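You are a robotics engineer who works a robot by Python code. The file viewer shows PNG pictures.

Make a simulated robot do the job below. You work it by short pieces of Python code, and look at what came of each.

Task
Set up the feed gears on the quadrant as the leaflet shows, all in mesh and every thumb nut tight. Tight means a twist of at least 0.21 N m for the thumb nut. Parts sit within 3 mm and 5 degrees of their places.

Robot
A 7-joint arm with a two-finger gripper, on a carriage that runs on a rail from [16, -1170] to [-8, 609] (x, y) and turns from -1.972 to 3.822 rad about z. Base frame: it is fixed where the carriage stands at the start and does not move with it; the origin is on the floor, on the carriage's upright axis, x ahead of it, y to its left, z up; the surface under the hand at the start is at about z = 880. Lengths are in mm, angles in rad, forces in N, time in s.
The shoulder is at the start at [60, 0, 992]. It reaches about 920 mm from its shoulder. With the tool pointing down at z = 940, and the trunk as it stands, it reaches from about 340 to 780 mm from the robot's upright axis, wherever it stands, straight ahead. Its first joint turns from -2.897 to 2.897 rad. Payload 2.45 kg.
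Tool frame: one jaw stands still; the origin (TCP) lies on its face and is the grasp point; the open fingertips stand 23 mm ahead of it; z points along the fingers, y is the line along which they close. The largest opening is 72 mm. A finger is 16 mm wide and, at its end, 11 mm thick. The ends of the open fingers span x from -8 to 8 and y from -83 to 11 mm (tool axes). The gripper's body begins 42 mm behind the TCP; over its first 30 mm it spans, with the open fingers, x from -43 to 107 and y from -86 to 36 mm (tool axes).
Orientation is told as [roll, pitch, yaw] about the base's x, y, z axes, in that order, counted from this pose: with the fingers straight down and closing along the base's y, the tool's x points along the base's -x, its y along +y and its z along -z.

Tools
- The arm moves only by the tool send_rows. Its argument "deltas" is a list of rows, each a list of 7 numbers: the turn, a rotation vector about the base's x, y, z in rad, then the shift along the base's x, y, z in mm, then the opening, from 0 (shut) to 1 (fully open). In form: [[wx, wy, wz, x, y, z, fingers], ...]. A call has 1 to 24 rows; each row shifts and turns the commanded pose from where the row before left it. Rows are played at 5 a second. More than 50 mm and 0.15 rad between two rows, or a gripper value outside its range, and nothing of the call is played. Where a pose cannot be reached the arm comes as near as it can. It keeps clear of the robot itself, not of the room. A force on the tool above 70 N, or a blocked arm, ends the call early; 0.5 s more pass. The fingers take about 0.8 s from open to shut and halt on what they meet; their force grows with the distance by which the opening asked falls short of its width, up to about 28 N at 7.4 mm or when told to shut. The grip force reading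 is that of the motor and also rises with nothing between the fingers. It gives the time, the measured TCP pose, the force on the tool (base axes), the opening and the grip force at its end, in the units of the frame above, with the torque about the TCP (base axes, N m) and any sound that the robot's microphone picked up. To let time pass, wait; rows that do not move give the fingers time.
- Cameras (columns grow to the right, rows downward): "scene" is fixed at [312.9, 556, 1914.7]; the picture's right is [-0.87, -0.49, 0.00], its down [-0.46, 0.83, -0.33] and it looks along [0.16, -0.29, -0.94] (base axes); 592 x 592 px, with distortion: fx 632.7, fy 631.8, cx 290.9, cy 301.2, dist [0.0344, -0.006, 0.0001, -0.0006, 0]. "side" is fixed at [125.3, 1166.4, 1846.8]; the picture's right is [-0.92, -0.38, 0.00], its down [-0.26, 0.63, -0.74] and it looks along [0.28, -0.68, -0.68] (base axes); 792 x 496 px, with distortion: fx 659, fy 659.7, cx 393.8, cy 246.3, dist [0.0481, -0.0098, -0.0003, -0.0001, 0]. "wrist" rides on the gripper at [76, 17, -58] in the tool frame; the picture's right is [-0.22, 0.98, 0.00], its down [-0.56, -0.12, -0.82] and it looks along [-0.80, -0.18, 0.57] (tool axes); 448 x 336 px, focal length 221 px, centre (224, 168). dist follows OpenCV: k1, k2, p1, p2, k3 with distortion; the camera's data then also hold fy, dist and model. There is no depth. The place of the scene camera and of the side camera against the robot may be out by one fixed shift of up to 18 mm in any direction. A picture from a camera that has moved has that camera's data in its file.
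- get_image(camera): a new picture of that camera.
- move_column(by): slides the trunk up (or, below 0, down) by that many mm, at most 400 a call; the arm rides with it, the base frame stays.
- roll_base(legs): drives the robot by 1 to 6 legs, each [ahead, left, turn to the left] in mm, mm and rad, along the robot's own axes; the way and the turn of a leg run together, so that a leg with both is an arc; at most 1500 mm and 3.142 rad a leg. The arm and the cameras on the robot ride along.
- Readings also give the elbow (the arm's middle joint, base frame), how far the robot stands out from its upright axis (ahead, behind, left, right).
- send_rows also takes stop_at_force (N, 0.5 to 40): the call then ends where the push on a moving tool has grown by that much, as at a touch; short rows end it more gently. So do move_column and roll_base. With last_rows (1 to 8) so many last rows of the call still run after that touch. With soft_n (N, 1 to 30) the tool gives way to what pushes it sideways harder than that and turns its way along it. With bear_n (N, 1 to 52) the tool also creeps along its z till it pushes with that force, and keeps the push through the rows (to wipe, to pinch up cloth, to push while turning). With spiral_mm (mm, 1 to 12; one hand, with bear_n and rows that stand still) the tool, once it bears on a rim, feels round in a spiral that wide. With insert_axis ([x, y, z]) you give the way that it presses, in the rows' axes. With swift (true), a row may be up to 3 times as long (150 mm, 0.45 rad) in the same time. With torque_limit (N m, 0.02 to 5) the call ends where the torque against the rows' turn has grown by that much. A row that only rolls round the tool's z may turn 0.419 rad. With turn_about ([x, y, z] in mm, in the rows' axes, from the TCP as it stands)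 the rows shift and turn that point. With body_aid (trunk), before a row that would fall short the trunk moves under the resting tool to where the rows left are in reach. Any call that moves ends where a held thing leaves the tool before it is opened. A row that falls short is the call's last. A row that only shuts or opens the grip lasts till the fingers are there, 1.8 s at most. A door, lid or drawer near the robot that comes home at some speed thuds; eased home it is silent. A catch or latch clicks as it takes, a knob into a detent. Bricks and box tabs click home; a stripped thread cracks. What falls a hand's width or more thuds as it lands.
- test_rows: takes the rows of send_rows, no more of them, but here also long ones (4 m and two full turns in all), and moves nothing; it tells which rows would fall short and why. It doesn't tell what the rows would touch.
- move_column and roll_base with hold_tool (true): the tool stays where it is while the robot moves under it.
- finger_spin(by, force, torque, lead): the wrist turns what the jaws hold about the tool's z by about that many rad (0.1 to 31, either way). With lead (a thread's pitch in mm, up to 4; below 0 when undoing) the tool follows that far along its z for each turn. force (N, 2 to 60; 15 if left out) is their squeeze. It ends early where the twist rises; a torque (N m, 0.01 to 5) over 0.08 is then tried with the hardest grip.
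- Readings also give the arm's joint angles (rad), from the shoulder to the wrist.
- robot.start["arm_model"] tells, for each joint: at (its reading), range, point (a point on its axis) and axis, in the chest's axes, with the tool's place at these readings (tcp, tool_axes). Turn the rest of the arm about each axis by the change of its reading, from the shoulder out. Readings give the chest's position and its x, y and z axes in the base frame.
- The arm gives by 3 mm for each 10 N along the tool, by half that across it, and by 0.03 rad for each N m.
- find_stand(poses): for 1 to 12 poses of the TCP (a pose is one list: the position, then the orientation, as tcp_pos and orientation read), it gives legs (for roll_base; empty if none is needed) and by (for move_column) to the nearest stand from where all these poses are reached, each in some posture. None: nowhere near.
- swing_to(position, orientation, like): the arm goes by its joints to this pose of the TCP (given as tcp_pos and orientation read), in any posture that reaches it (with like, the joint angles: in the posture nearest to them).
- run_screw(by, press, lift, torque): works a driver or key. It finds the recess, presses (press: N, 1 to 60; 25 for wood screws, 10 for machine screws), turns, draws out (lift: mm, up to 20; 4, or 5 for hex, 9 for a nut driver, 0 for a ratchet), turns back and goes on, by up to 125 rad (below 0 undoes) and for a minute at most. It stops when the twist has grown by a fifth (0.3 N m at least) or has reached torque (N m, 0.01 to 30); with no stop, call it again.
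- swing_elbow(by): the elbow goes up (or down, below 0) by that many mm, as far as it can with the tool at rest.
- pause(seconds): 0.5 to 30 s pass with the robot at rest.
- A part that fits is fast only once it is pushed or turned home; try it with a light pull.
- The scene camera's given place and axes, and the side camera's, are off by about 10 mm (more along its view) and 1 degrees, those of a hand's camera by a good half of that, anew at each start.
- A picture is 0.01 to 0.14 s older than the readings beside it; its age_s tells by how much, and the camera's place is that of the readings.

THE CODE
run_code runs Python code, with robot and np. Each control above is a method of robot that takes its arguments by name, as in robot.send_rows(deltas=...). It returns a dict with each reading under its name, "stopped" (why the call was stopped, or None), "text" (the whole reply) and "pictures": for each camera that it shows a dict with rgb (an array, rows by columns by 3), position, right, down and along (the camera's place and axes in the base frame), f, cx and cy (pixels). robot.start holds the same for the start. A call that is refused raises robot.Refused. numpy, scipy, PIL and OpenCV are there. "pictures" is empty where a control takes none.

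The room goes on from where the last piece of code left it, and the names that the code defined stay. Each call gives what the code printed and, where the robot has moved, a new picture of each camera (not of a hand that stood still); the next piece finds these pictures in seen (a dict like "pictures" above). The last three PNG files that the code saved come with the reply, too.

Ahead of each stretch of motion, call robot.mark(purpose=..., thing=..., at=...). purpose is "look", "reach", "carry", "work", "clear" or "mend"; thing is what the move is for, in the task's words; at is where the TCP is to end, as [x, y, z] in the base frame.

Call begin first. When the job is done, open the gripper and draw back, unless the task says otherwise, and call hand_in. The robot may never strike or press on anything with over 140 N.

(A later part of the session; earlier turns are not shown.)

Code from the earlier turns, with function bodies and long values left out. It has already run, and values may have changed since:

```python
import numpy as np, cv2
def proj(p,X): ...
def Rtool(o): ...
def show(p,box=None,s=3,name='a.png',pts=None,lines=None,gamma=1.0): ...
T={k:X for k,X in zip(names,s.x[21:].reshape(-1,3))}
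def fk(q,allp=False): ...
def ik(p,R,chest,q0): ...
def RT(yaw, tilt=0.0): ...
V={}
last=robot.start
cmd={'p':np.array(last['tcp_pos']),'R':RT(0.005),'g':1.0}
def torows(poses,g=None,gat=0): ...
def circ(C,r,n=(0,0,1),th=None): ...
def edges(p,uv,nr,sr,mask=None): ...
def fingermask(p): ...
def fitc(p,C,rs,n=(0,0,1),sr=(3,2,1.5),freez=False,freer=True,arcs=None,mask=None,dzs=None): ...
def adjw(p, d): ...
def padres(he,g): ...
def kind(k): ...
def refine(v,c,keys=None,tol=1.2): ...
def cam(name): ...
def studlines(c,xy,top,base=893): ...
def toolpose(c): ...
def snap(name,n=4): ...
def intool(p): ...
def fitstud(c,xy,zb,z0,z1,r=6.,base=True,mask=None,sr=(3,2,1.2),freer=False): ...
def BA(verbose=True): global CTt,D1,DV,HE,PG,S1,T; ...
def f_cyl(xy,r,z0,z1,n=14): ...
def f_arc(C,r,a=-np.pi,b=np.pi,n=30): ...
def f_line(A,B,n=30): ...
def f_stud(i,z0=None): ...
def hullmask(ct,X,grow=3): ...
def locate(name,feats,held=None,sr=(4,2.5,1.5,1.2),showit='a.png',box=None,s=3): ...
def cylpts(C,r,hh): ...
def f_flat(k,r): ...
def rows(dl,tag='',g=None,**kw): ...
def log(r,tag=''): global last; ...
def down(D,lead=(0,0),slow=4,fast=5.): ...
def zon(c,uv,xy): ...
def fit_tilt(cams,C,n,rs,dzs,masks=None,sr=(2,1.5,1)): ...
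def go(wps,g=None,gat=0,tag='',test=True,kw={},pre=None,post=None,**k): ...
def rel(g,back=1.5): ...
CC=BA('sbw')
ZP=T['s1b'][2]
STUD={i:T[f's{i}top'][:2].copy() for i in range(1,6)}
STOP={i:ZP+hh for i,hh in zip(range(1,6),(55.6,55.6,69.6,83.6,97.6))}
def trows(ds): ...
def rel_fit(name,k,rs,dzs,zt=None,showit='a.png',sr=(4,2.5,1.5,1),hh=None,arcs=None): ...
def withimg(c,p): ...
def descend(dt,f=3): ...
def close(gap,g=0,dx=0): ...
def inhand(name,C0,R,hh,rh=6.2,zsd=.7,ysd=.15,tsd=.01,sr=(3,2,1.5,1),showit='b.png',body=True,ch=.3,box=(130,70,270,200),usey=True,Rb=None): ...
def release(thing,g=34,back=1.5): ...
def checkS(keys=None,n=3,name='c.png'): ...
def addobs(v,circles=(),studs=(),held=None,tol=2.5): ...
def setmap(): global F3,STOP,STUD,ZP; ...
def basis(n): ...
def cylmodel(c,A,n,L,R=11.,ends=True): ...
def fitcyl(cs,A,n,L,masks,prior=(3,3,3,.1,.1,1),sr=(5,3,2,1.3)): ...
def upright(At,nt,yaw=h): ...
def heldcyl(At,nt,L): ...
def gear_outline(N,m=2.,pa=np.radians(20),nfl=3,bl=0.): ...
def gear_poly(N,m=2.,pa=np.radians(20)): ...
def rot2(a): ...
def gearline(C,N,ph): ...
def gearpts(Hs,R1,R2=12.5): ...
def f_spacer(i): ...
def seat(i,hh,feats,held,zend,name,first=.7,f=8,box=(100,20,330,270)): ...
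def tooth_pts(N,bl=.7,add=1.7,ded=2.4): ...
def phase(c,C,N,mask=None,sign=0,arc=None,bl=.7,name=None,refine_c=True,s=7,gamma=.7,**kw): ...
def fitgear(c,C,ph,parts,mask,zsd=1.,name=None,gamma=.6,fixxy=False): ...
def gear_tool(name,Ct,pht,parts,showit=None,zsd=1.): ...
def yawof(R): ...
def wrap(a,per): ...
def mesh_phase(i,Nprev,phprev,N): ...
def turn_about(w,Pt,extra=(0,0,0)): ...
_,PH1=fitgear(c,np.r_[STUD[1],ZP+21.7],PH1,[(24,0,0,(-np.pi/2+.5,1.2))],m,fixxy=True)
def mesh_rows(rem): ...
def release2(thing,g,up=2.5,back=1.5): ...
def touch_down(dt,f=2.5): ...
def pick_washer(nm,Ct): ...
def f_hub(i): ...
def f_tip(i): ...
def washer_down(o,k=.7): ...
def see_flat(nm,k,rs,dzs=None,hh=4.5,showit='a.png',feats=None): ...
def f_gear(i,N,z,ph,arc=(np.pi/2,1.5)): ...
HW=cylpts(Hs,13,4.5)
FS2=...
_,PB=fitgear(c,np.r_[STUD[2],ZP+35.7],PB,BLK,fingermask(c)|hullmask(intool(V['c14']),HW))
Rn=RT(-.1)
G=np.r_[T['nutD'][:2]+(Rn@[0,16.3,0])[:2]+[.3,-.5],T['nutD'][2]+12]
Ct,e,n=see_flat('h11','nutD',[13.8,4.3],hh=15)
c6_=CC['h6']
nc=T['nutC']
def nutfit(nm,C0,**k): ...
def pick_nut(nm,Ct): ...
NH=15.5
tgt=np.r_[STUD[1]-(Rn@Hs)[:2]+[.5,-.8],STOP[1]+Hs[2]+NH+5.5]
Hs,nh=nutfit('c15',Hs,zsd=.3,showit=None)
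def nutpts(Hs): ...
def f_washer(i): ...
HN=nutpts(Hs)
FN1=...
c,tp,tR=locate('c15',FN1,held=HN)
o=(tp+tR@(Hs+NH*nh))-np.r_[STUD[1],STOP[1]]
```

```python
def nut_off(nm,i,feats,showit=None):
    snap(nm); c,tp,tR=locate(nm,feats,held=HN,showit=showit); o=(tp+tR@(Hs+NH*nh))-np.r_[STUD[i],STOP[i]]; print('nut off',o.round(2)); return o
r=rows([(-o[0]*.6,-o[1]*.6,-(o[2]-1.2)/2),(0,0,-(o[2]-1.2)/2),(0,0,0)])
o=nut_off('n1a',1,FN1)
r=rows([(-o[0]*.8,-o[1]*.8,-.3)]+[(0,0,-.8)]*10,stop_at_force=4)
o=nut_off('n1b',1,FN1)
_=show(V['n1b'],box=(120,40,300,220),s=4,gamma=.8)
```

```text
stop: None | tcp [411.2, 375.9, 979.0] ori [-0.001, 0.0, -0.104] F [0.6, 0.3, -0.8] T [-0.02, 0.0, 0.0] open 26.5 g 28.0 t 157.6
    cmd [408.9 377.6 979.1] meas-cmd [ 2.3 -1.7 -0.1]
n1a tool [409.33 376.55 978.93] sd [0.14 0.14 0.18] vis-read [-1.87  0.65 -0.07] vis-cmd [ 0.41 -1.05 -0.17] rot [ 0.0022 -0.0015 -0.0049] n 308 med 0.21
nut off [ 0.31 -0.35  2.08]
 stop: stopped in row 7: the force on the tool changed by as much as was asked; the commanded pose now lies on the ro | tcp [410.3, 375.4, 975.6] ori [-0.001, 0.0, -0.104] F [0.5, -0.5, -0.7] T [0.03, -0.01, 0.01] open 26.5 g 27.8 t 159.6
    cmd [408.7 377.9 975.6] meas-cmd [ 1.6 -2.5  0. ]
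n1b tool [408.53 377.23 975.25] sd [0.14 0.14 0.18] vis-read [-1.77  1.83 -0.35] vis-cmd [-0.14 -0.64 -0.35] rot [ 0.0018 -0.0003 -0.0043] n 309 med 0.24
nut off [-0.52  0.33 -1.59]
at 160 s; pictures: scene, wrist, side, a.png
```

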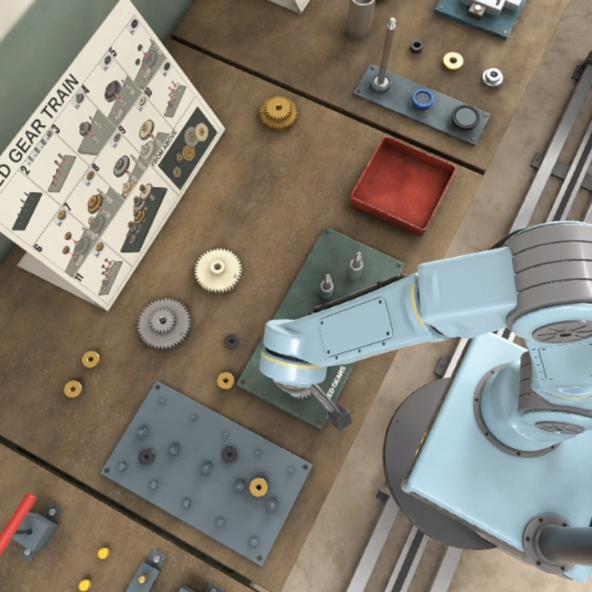

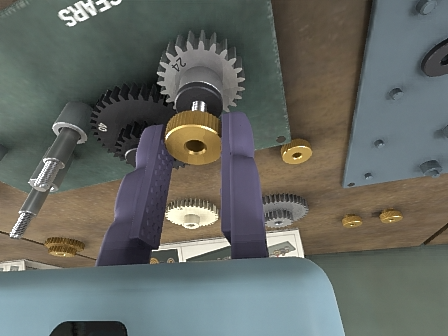

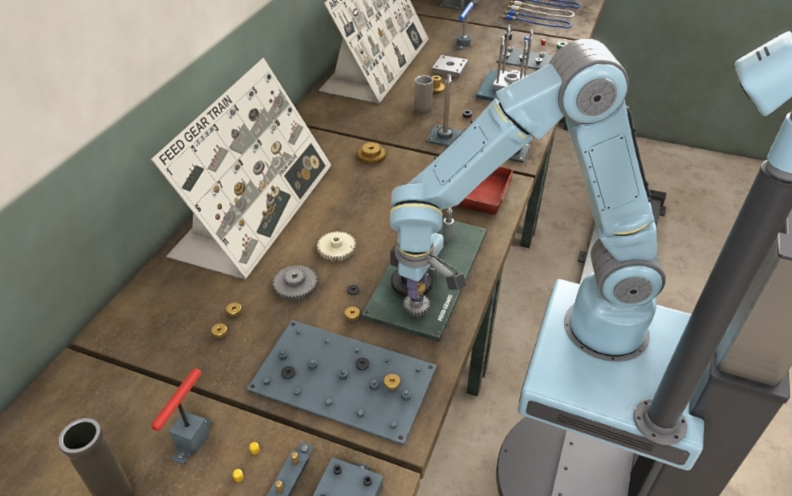

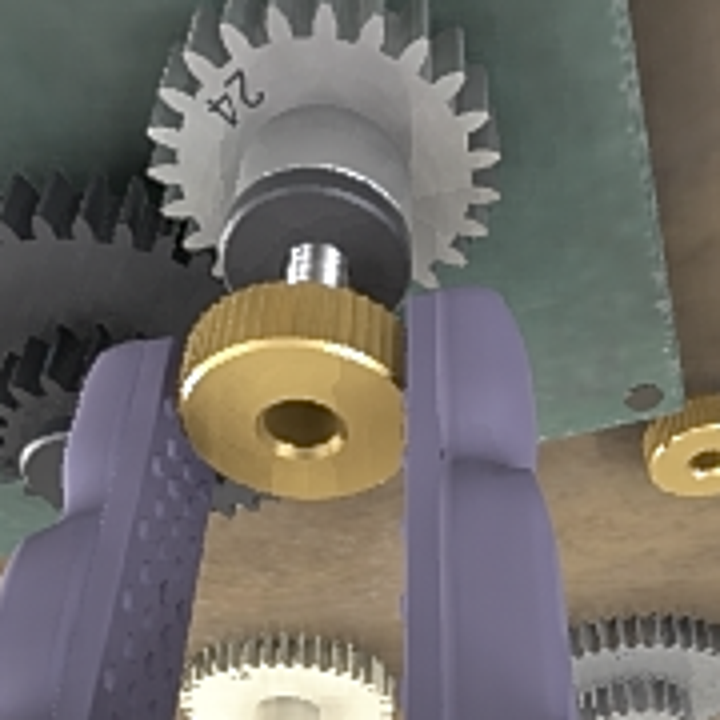

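```python
def resync(r=None):
    r=r or last; cmd['p']=np.array(r['tcp_pos']); cmd['R']=Rtool(r['orientation'])
def start_nut(o,ang=3.15,bear=4,n=9):
    R_=[[0,0,0,float(-o[0]*.7),float(-o[1]*.7),0,0],[0]*7,[0]*7]+[[0,0,-ang/n,0,0,0,0]]*n+[[0]*7]
    r=log(robot.send_rows(deltas=R_,turn_about=(cmd['R']@Hs).tolist(),bear_n=bear,torque_limit=0.18)); print(r['text']); resync(); cmd['g']=0; return r
robot.mark(purpose='work',thing='first thumb nut',at=[float(STUD[1][0]),float(STUD[1][1]+13.6),963])
r=start_nut(o)
snap('n1c'); Hs,nh=nutfit('n1c',Hs,zsd=.6,tsd=.05)
FA1=f_washer(1)+f_tip(2)+f_tip(3)+f_gear(1,24,ZP+21.5,PH1,(yawof(cmd['R'])+np.pi,1.4))+f_spacer(3)+[f_flat('q1',4.1),f_flat('nutC',14),f_flat('q2',4.1)]
o=nut_off('n1c',1,FA1,showit='a.png')
```

```text
Traceback (most recent call last):
  File "code71", line 8, in <module>
    r=start_nut(o)
  File "code71", line 6, in start_nut
    r=log(robot.send_rows(deltas=R_,turn_about=(cmd['R']@Hs).tolist(),bear_n=bear,torque_limit=0.18)); print(r['text']); resync(); cmd['g']=0; return r
          ~~~~~~~~~~~~~~~^^^^^^^^^^^^^^^^^^^^^^^^^^^^^^^^^^^^^^^^^^^^^^^^^^^^^^^^^^^^^^^^^^^^^^^^^^^
Refused: row 4 steps farther than a row can; nothing moved
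at 160 s; pictures: scene, wrist, side
```

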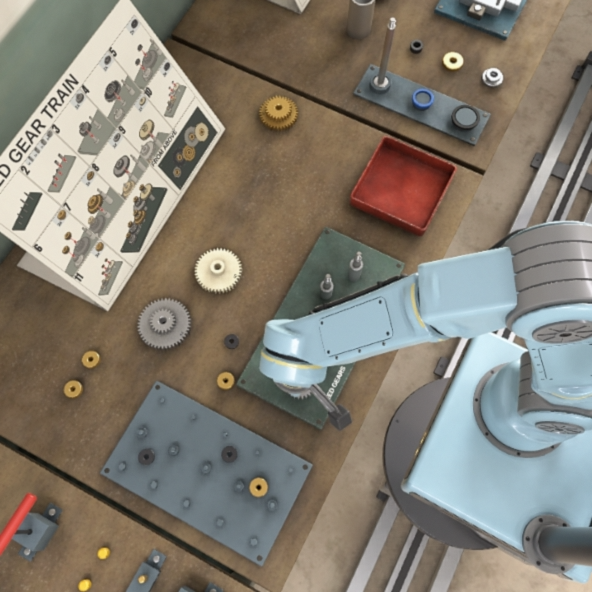

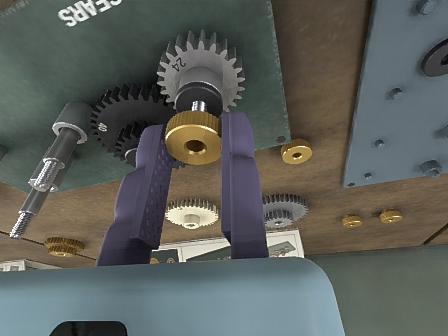

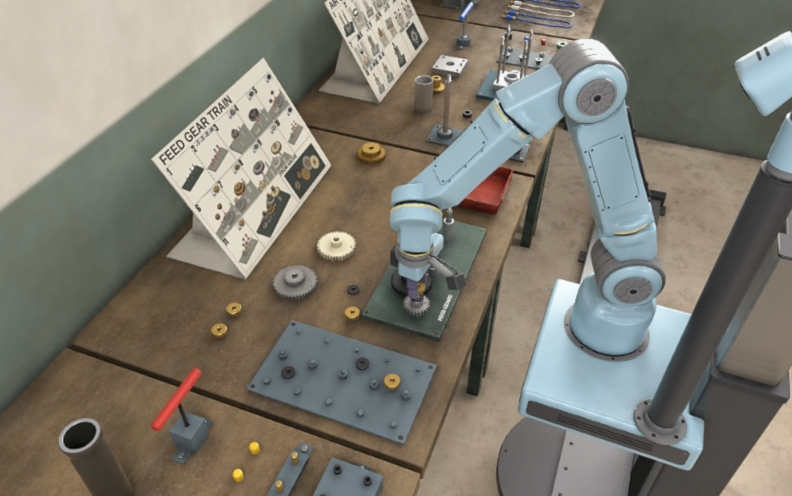

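```python
def start_nut(o,n=20,bear=4):
    R_=[[0,0,0,float(-o[0]*.7),float(-o[1]*.7),0,0],[0]*7,[0]*7]+[[0,0,-.148,0,0,0,0]]*n+[[0]*7]
    r=log(robot.send_rows(deltas=R_,turn_about=(cmd['R']@Hs).tolist(),bear_n=bear,torque_limit=0.18)); print([l for l in r['text'].split('\n') if 'joint' in l]); resync(); cmd['g']=0; return r
r=start_nut(o)
snap('n1c'); Hs,nh=nutfit('n1c',Hs,zsd=.6,tsd=.05)
FA1=f_washer(1)+f_tip(2)+f_tip(3)+f_gear(1,24,ZP+21.5,PH1,(yawof(cmd['R'])+np.pi,1.4))+f_spacer(3)+[f_flat('q1',4.1),f_flat('nutC',14),f_flat('q2',4.1)]
o=nut_off('n1c',1,FA1,showit='a.png')
```

```text
stop: None | tcp [408.6, 348.5, 968.0] ori [0.001, -0.003, -3.065] F [0.3, -2.2, 2.9] T [-0.04, 0.02, 0.01] open 26.5 g 28.0 t 164.6
['joint angles: [-0.84, 0.309, -0.524, 2.168, 0.012, 0.84, 3.012]', "joints allow a turn about the tool's z of: [2.094, -6.283]"]
in hand [  0.1  -13.5   11.69] [-0.005 -0.     1.   ] dr [-0.04  0.05] med 0.21 105
n1c tool [408.8  350.21 966.95] sd [0.14 0.14 0.14] vis-read [ 0.2   1.71 -1.05] vis-cmd [ 0.2   1.71 -1.05] rot [-0.0021  0.0004 -0.0006] n 139 med 0.17
nut off [ 0.08  0.14 -9.96]
at 165 s; pictures: scene, wrist, side, b.png, a.png
```

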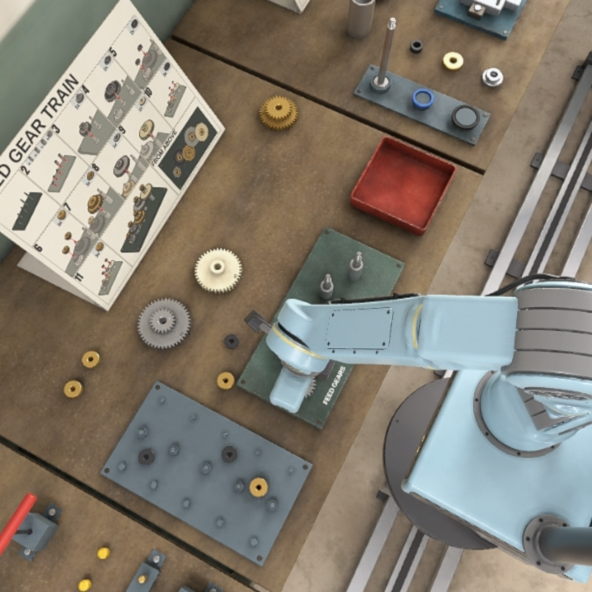

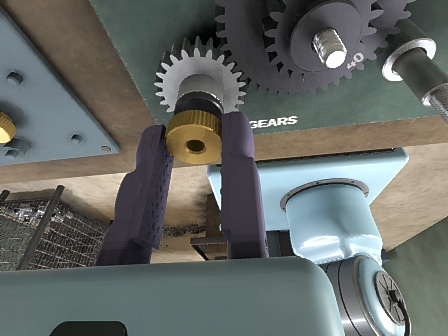

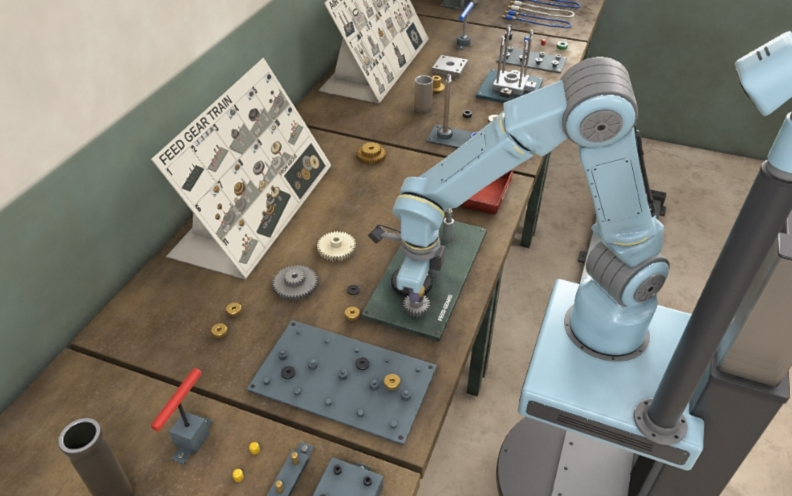

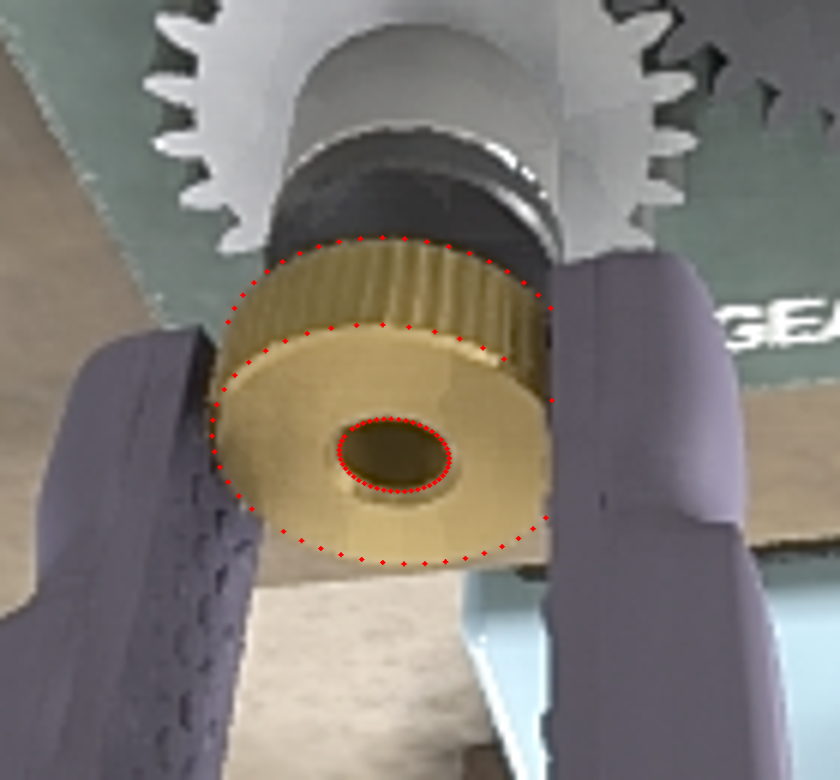

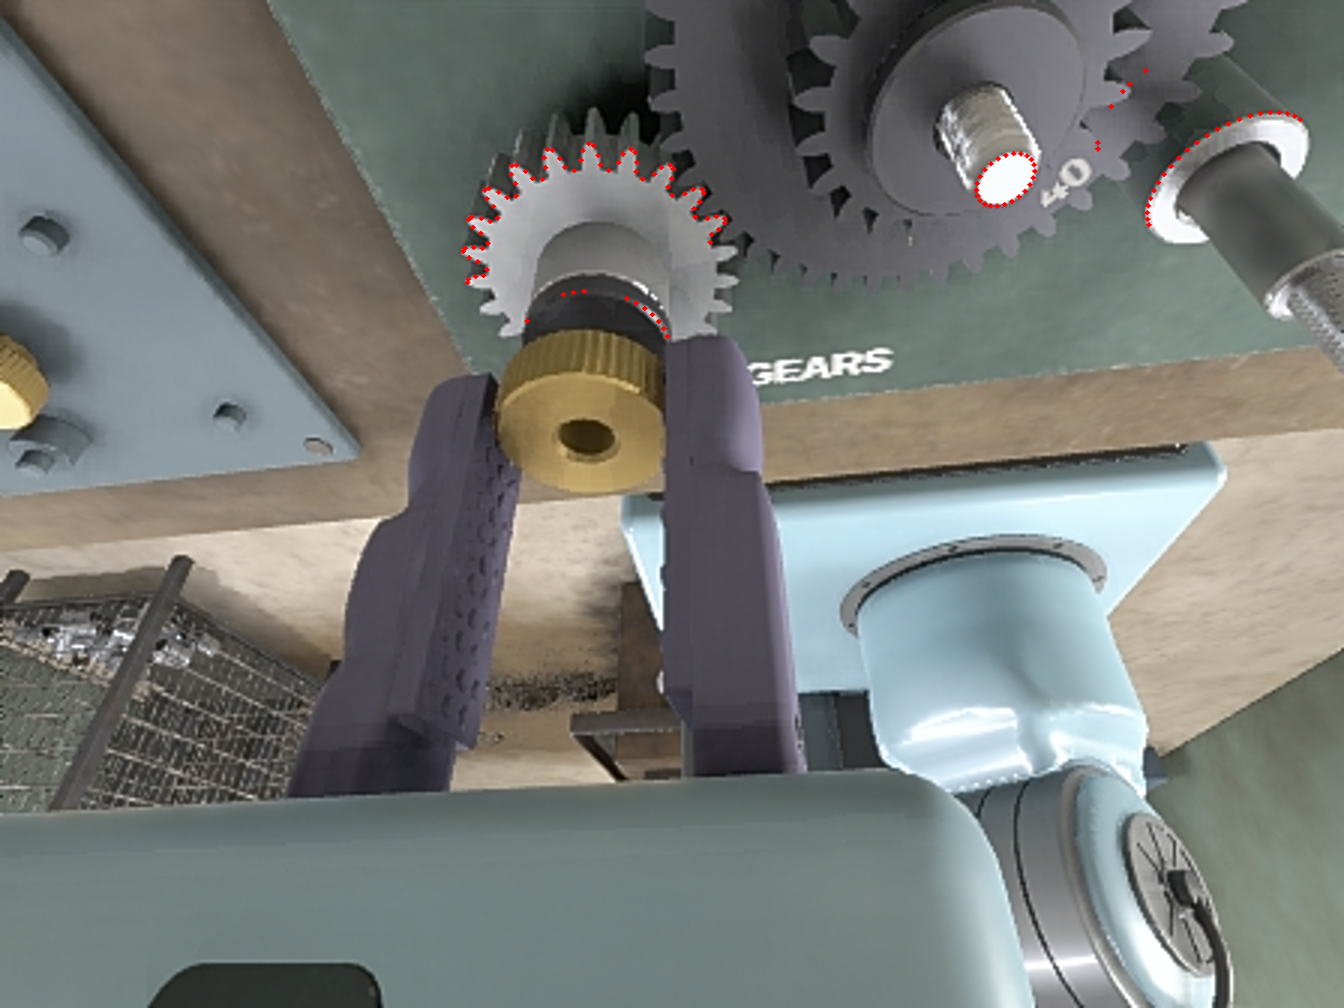

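```python
r=log(robot.finger_spin(by=31,lead=1.25,torque=0.3)); print(r['text']); resync(); cmd['g']=r['opening']/72
snap('n1d'); _=show(V['n1d'],s=3,gamma=.8)
```

```text
stop: the arm has no room for the strokes | tcp [394.7, 369.9, 964.1] ori [0.006, -0.01, 1.494] F [3.6, 11.2, 0.5] T [0.09, 0.06, 0.22] open 26.5 g 27.6 t 192.2
    ['fingers rolled: 2.531', 'strokes: 5']
clock: 192.2
tcp_pos: [394.7, 369.9, 964.1]
orientation: [0.006, -0.01, 1.494]
contact_force: [3.6, 11.2, 0.5]
ft_torque: [0.09, 0.06, 0.22]
opening: 26.5
grasp_force: 27.6
joint angles: [-1.337, 1.52, -2.011, 2.194, 0.318, 2.449, 2.93]
elbow: [183.6, 585.8, 1032.4]
trunk travel left (down, up): [-479.0, 111.0]
robot x, y, heading: [-3.4, 199.0, 0.004]
stands out: [480.0, 228.0, 622.0, 1580.0]
chest position: [-2.5, 199.3, 995.9]
chest axes: [[1.0, 0.0059, -0.0003], [-0.0059, 1.0, -0.0008], [0.0003, 0.0008, 1.0]]
fingers rolled: 2.531
strokes: 5
stopped: the arm has no room for the strokes
at 192 s; pictures: scene, wrist, side, a.png
```

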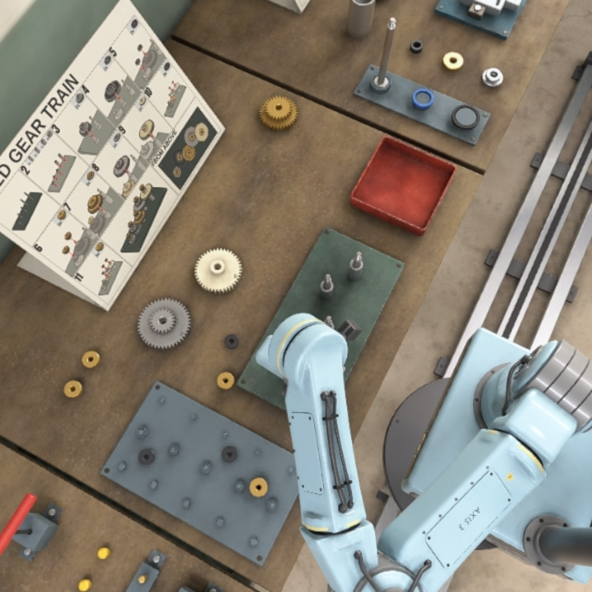

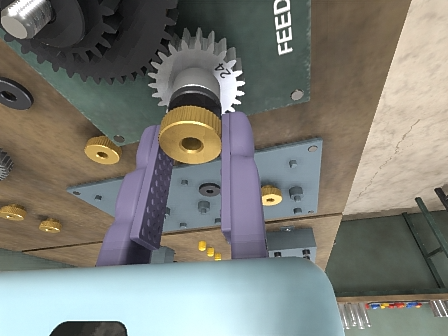

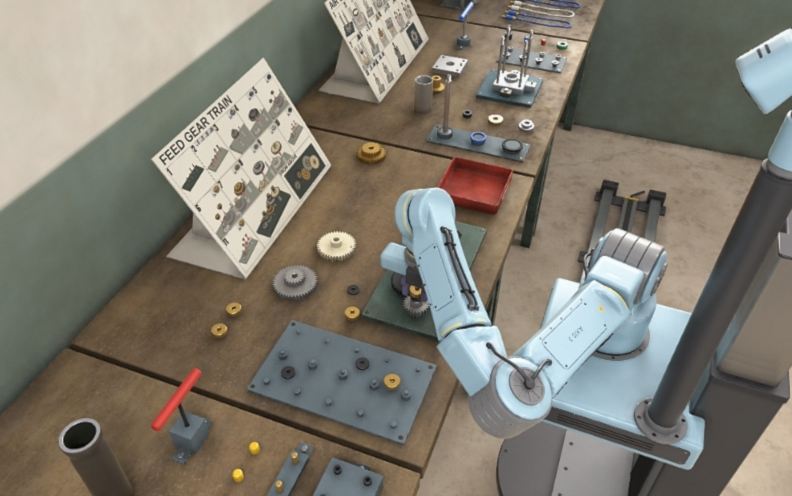

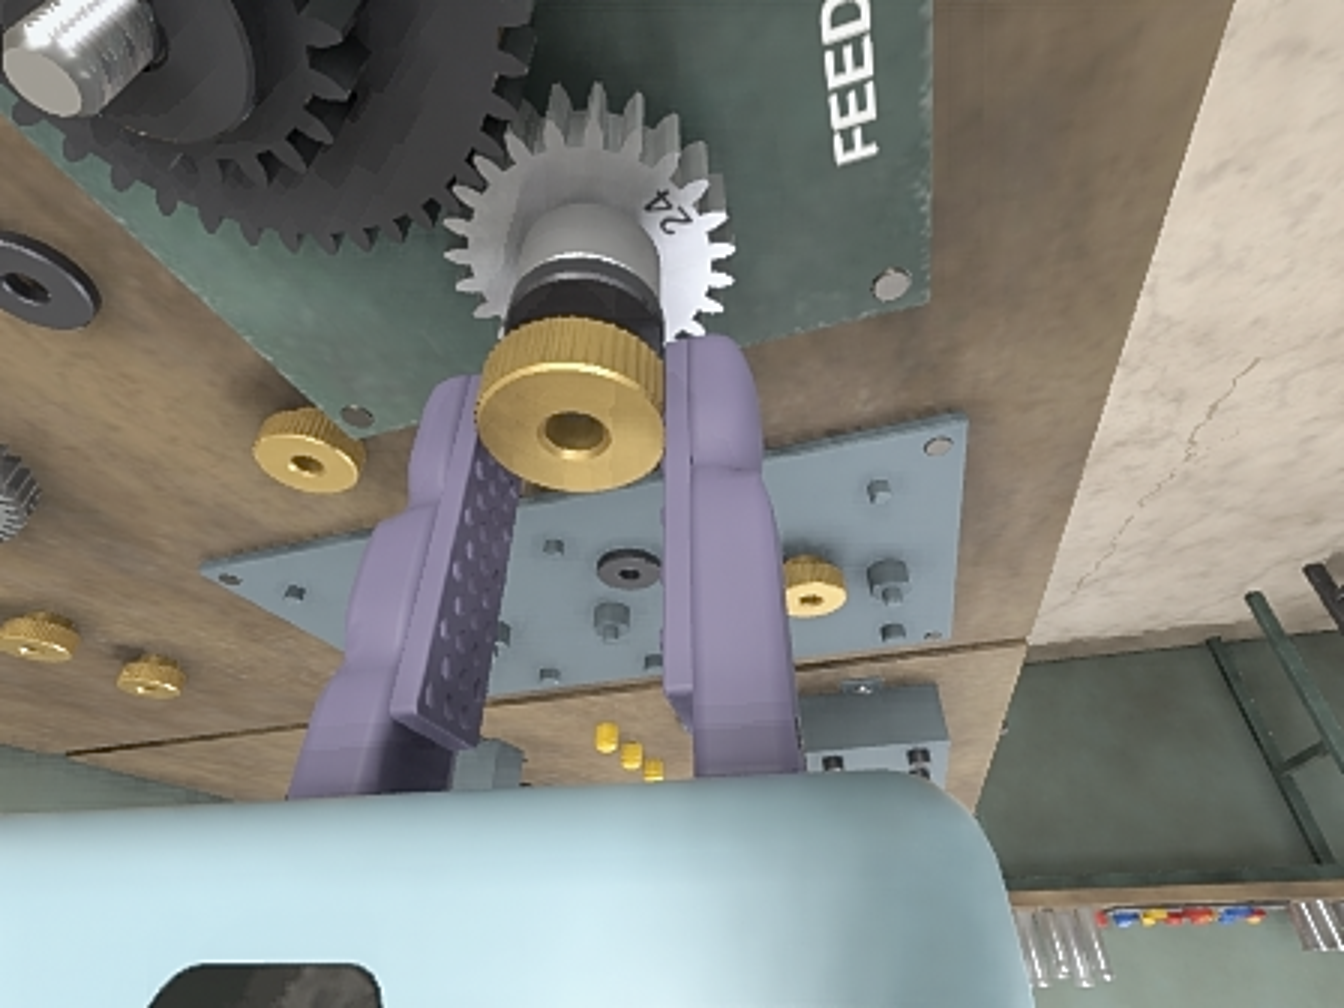

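```python
Hs,nh=nutfit('n1d',[4,0,9],zsd=1.5,tsd=.02,sr=(6,4,2,1.5,1))
HN=nutpts(Hs)
FA1=f_washer(1)+f_tip(2)+f_gear(1,24,ZP+21.5,PH1,(yawof(cmd['R'])+np.pi,1.4))+[f_flat('q1',4.1),f_flat('nutC',14),f_flat('q2',4.1),f_flat('b2',4.1),f_flat('wA',13),f_flat('nutE',14)]
o=nut_off('n1d',1,FA1,showit='a.png')
Sn,Dn=checkS(['wA','wC','wD','nutA','nutB','nutC','nutE','gwhite','ggrey','gbrass'])
```

```text
in hand [  5.12 -13.5    8.41] [-0.004 -0.     1.   ] dr [-0.    0.08] med 0.27 96
n1d tool [394.58 369.85 963.87] sd [0.13 0.1  0.14] vis-read [-0.12 -0.05 -0.23] vis-cmd [-0.12 -0.05 -0.23] rot [-0.0015  0.0001  0.0043] n 316 med 0.39
nut off [-0.06  0.61 -9.84]
{'wA': [0.99, 0.99], 'wC': [1.0, 1.0], 'wD': [1.0, 1.0], 'nutA': [1.0, 1.0], 'nutB': [1.0, 1.0], 'nutC': [1.0, 0.99], 'nutE': [1.0, 1.0], 'gwhite': [0.99, 0.99], 'ggrey': [1.0, 1.0], 'gbrass': [1.0, 1.0]}
at 192 s; pictures: b.png, a.png
```

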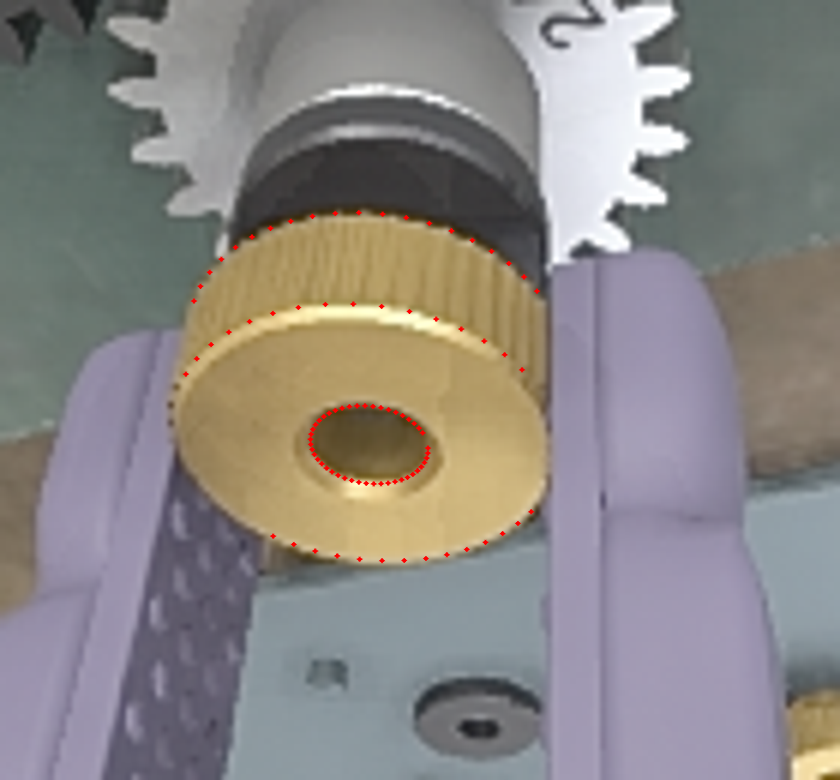

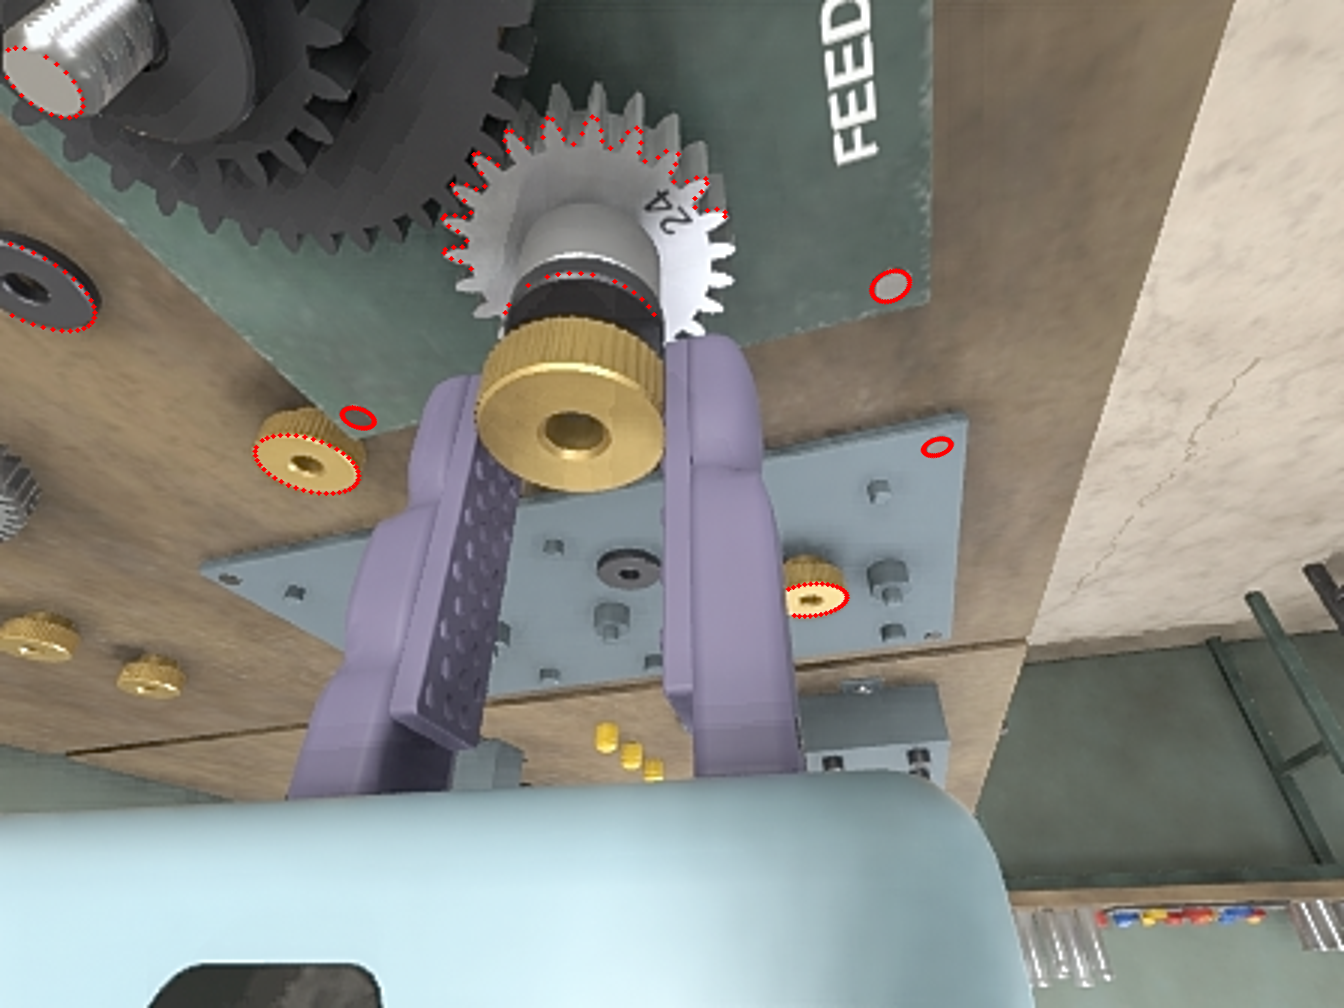

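```python
robot.mark(purpose='mend',thing='first thumb nut',at=[float(STUD[1][0]),float(STUD[1][1]+14),966])
d=cmd['R']@[0,7.5,0]
r=log(robot.send_rows(deltas=[[0,0,0,0,0,0,44/72],[0,0,0,float(d[0]),float(d[1]),2.5,44/72],[0,0,0,0,0,0,44/72]])); resync(); cmd['g']=44/72; print(r['joint angles'],r['elbow'])
snap('n1e'); Cn,_=nutfit('n1e',[3.5,-21,11],usey=False,zsd=1,sr=(6,4,2,1.5,1),box=(100,70,270,200))
def spin_poses(Cw,Ct,yaws,z=None):
    """poses with the tool point Ct on the vertical line through Cw"""
    out=[]
    for y in yaws:
        R=RT(y); p=np.array(Cw,float)-R@np.array(Ct,float); out.append((p,R))
    return out
Cw=cmd['p']+cmd['R']@Cn; print(Cw)
y0=yawof(cmd['R']); ys=y0+np.arange(1,24)*.147
ps=spin_poses(Cw,[0,-22,11.5],ys); rw=torows(ps)
print(np.round(rw[0],2)); print(robot.test_rows(deltas=rw)['text'])
```

```text
stop: None | tcp [388.3, 367.0, 967.4] ori [0.007, 0.001, 1.483] F [0.6, 0.3, 0.6] T [0.01, 0.0, -0.01] open 43.5 g 0.0 t 194.1
[-1.349, 1.518, -2.025, 2.211, 0.298, 2.442, 2.934] [176.8, 585.2, 1033.9]
in hand [  0.94 -21.69  11.74] [-0.003 -0.     1.   ] dr [0.11 0.13] med 0.24 116
[409.73760432 364.15251435 955.50551599]
[ 0.   -0.01  0.15 -0.52 -4.15 -0.39  0.61]
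every row is in reach
at 194 s; pictures: scene, wrist, side, b.png
```

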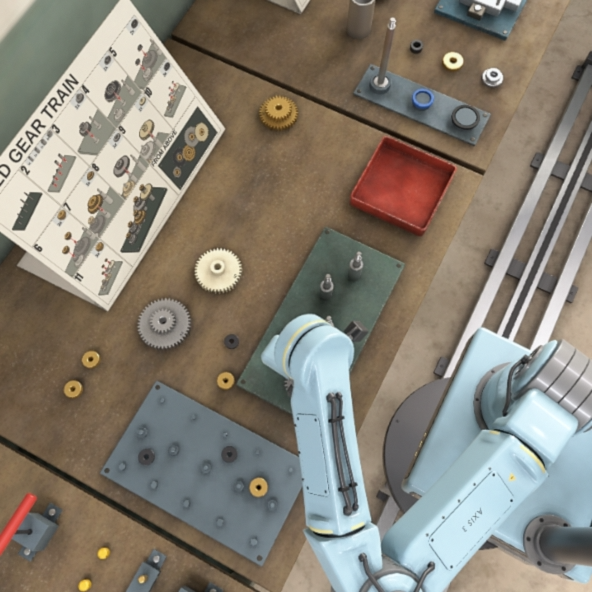

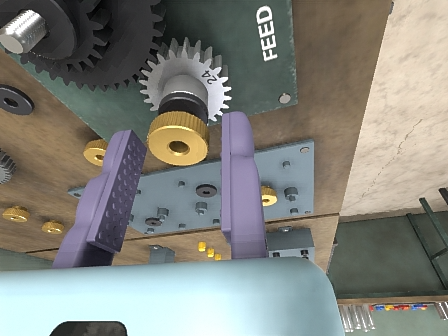

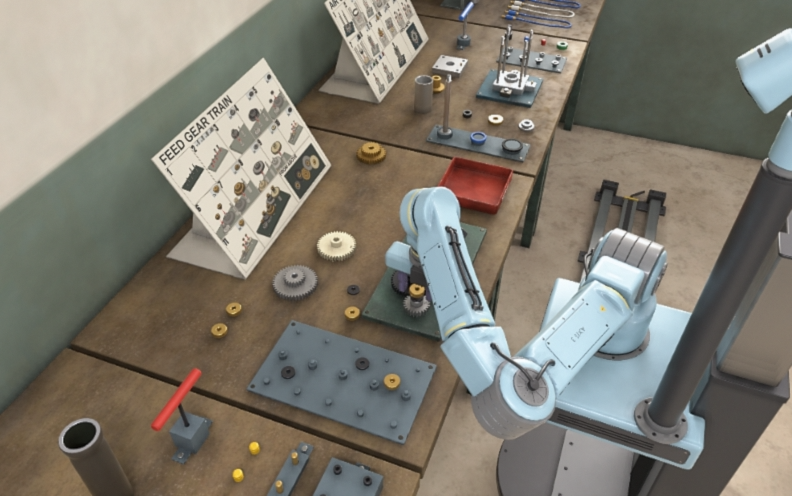

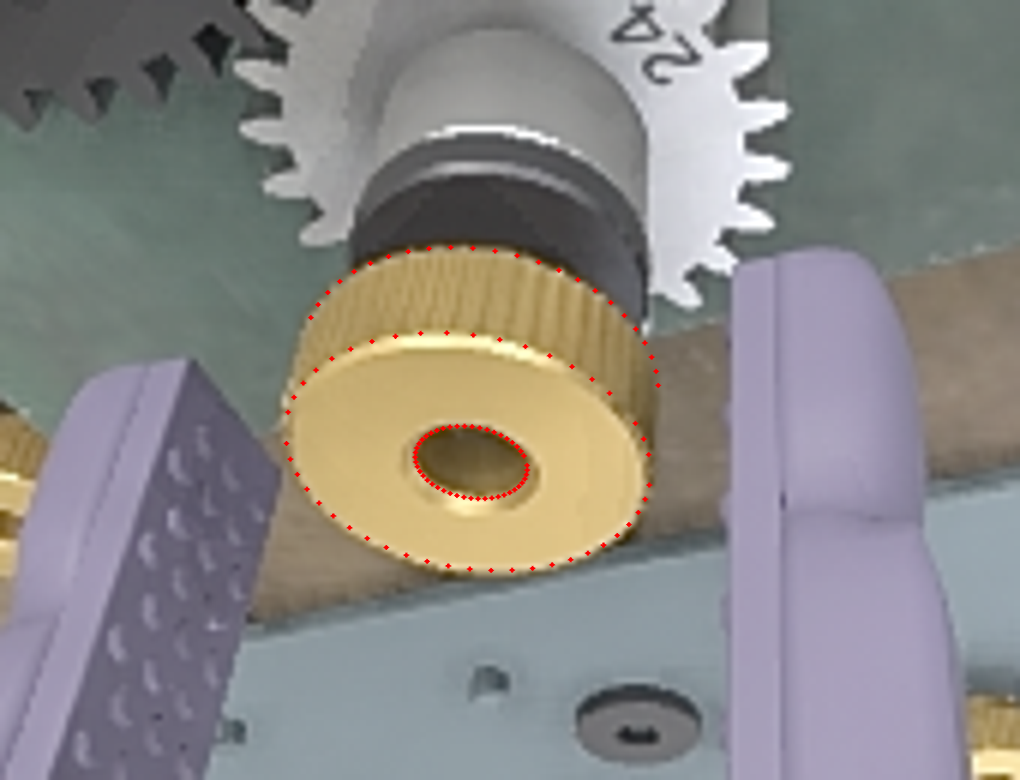

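```python
Cw=np.array([409.0,363.5,955.3])
ps=spin_poses(Cw,[0,-22,11.5],ys); r=rows(torows(ps),stop_at_force=8); print(r['joint angles'],r['elbow'],[l for l in r['text'].split('\n') if 'allow' in l])
```

```text
stop: None | tcp [429.6, 366.3, 966.6] ori [0.002, 0.001, -1.42] F [0.3, -0.1, -0.2] T [0.02, 0.01, -0.03] open 43.5 g 0.0 t 199.2
    cmd [430.7 366.8 966.8] meas-cmd [-1.1 -0.5 -0.2]
[-1.372, 0.808, -1.412, 2.1, 0.562, 1.304, 0.552] [150.6, 482.4, 1270.2] ["joints allow a turn about the tool's z of: [3.665, -5.411]"]
at 199 s; pictures: scene, wrist, side
```

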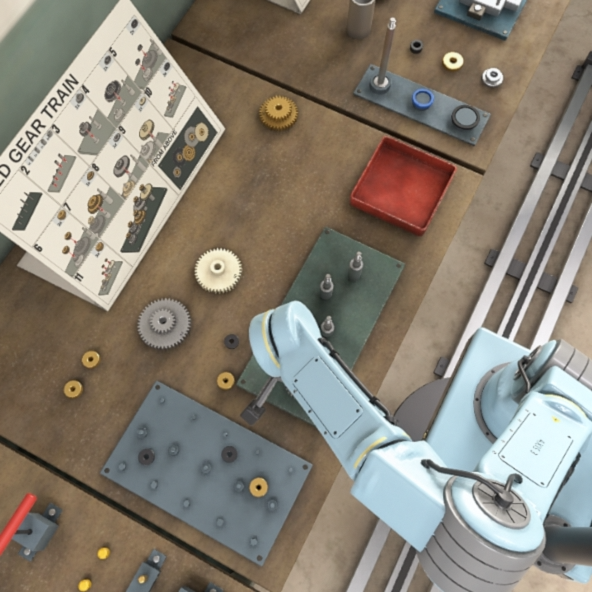

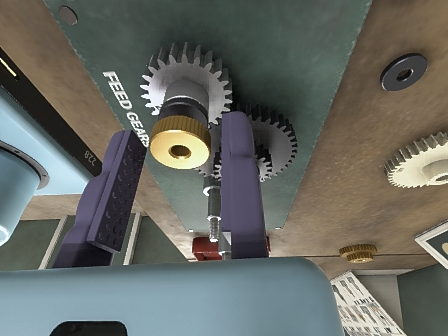

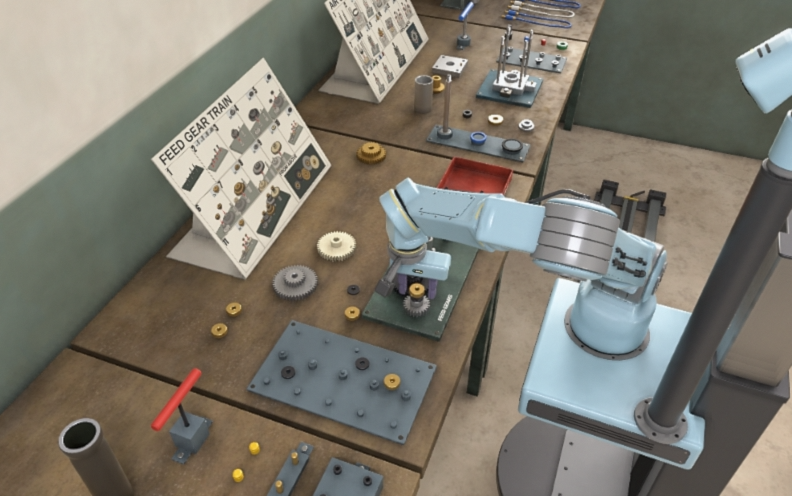

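```python
y0=yawof(cmd['R']); ps=spin_poses(Cw,[0,-22,11.5],y0+np.arange(1,17)*.147); r=rows(torows(ps),stop_at_force=8); print(r['joint angles'],r['elbow'])
if r['elbow'][2]<1345:
    r=log(robot.swing_elbow(by=1372-r['elbow'][2])); print(r['joint angles'],r['elbow'],r['trunk travel left (down, up)'])
print([l for l in r['text'].split('\n') if 'allow' in l])
snap('n1f'); Cn,_=nutfit('n1f',[0,-22,11.5],usey=False,zsd=.7,sr=(6,4,2,1.5,1),box=(100,70,270,200))
```

```text
stop: None | tcp [391.2, 374.6, 967.0] ori [0.007, 0.004, 0.935] F [0.4, 0.1, -0.2] T [-0.02, -0.02, 0.02] open 43.5 g 0.1 t 202.8
    cmd [391.3 376.6 966.8] meas-cmd [-0.1 -2.   0.2]
[-1.145, 0.365, -0.806, 2.194, 0.175, 0.857, -1.086] [154.5, 342.2, 1366.2]
["joints allow a turn about the tool's z of: [6.109, -3.142]"]
in hand [ -2.1  -22.81  10.65] [-0.003 -0.     1.   ] dr [0.19 0.12] med 0.2 117
at 203 s; pictures: scene, wrist, side, b.png
```

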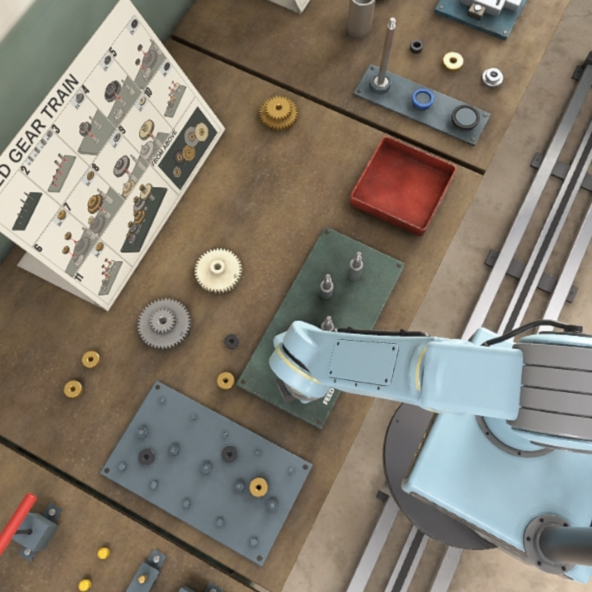

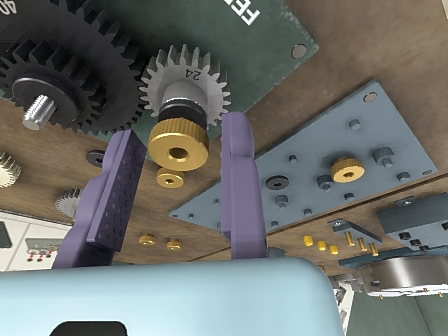

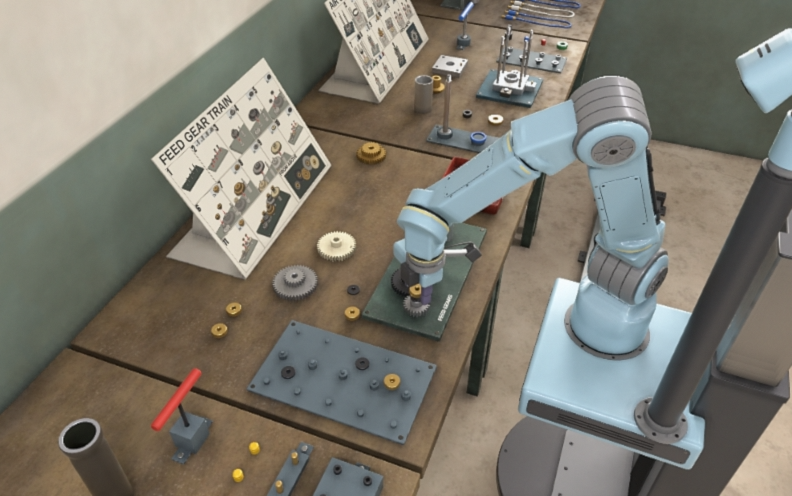

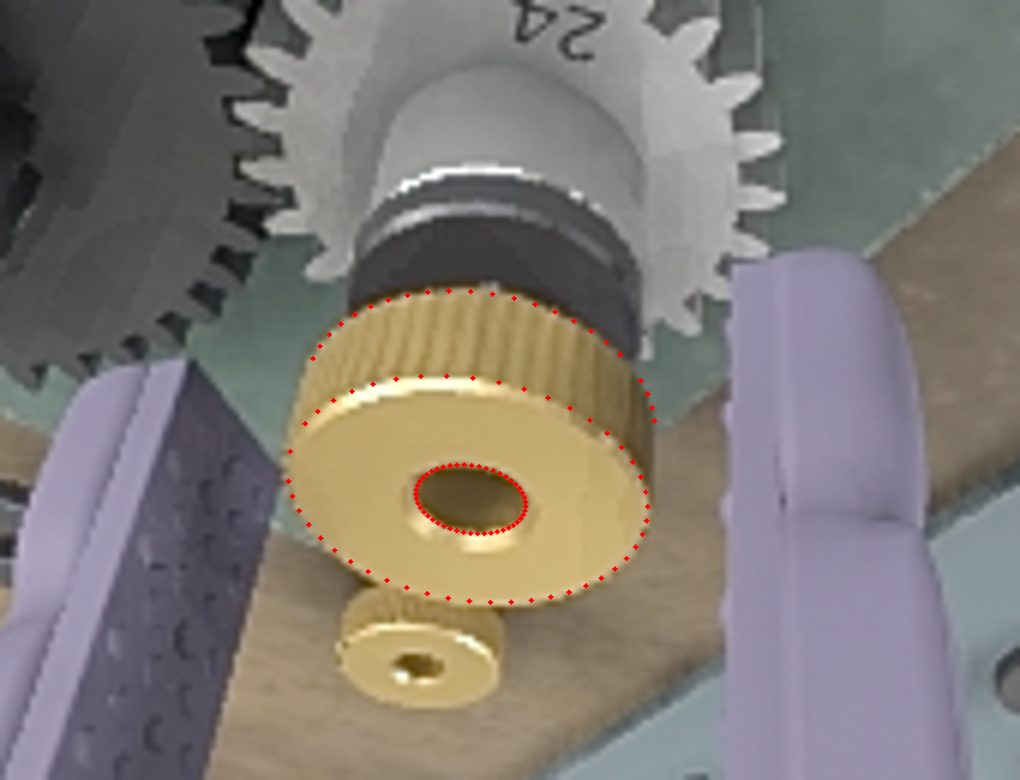

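```python
robot.mark(purpose='work',thing='first thumb nut',at=[float(STUD[1][0]-11),float(STUD[1][1]+8),963])
d=cmd['R']@[-1.7,-7.4,-.8]
r=rows([[0,-.005,0,*d,33/72],[0,0,0,0,0,0,33/72]])
snap('n1g'); Cn,_=nutfit('n1g',[0,-15.4,11.5],usey=False,zsd=.7,sr=(4,2,1.5,1),showit=None)
d=cmd['R']@[Cn[0]*.8,Cn[1]+13.9,0]
r=rows([[0,0,0,*d,33/72],[0]*7,[0]*7,[0]*7])
snap('n1g'); Hs,nh=nutfit('n1g',[0,0,Cn[2]],zsd=.7,sr=(4,2,1.5,1),showit=None); HN=nutpts(Hs)
def FA(i):
    a=yawof(cmd['R'])+np.pi
    return f_washer(1)+f_tip(2)+f_gear(1,24,ZP+21.5,PH1,(a,1.4))+[f_flat('q1',4.1),f_flat('nutC',14),f_flat('q2',4.1),f_flat('b2',4.1),f_flat('wA',13),f_flat('nutE',14)]
o=nut_off('n1g',1,FA(1))
assert abs(Hs[0])<1.2
r=log(robot.finger_spin(by=6.3,lead=1.25,torque=0.3)); print(r['joint angles'],r['elbow']); resync(); cmd['g']=r['opening']/72
snap('n1h'); Hs,nh=nutfit('n1h',[0,-r['opening']/2,Hs[2]],usey=False,zsd=1,sr=(5,3,2,1.5,1)); HN=nutpts(Hs); o=nut_off('n1h',1,FA(1))
```

```text
stop: None | tcp [397.8, 372.7, 968.3] ori [0.004, -0.006, 0.935] F [0.2, 0.2, 1.4] T [-0.02, 0.01, -0.03] open 32.7 g 0.2 t 203.4
    cmd [398.3 373.6 967.6] meas-cmd [-0.5 -0.9  0.7]
in hand [  0.27 -15.35  11.88] [-0. -0.  1.] dr [0.08 0.06] med 0.18 103
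 stop: None | tcp [398.1, 370.3, 967.7] ori [-0.003, -0.004, 0.934] F [2.1, -1.2, -0.3] T [-0.04, -0.03, -0.02] open 26.7 g 27.9 t 204.5
    ['mean force: [0.7, -0.25, -0.21]']
    cmd [399.3 372.5 967.6] meas-cmd [-1.2 -2.2  0.1]
in hand [  0.16 -13.57  11.78] [-0.001  0.     1.   ] dr [0.08 0.11] med 0.23 95
n1g tool [396.71 371.67 967.26] sd [0.13 0.12 0.15] vis-read [-1.39  1.37 -0.44] vis-cmd [-2.61 -0.85 -0.35] rot [ 0.0025  0.0006 -0.0005] n 292 med 0.27
nut off [ 0.02  0.1  -9.67]
 stop: the arm has no room for the strokes | tcp [395.1, 365.5, 964.0] ori [0.027, 0.0, 1.633] F [0.4, -0.1, 0.2] T [0.03, -0.01, 0.05] open 26.7 g 27.6 t 249.7
    ['fingers rolled: 5.498', 'strokes: 7']
[-1.344, 1.491, -1.974, 2.187, 0.349, 2.374, 2.857] [181.1, 584.3, 1048.1]
in hand [  2.64 -13.89  10.85] [-0.002 -0.     1.   ] dr [0.09 0.2 ] med 0.18 92
n1h tool [394.28 366.34 963.98] sd [0.12 0.13 0.14] vis-read [-0.82  0.84 -0.02] vis-cmd [-0.82  0.84 -0.02] rot [ 0.003  -0.0011  0.001 ] n 263 med 0.29
nut off [  0.01   1.21 -12.41]
at 250 s; pictures: scene, wrist, side, b.png
```

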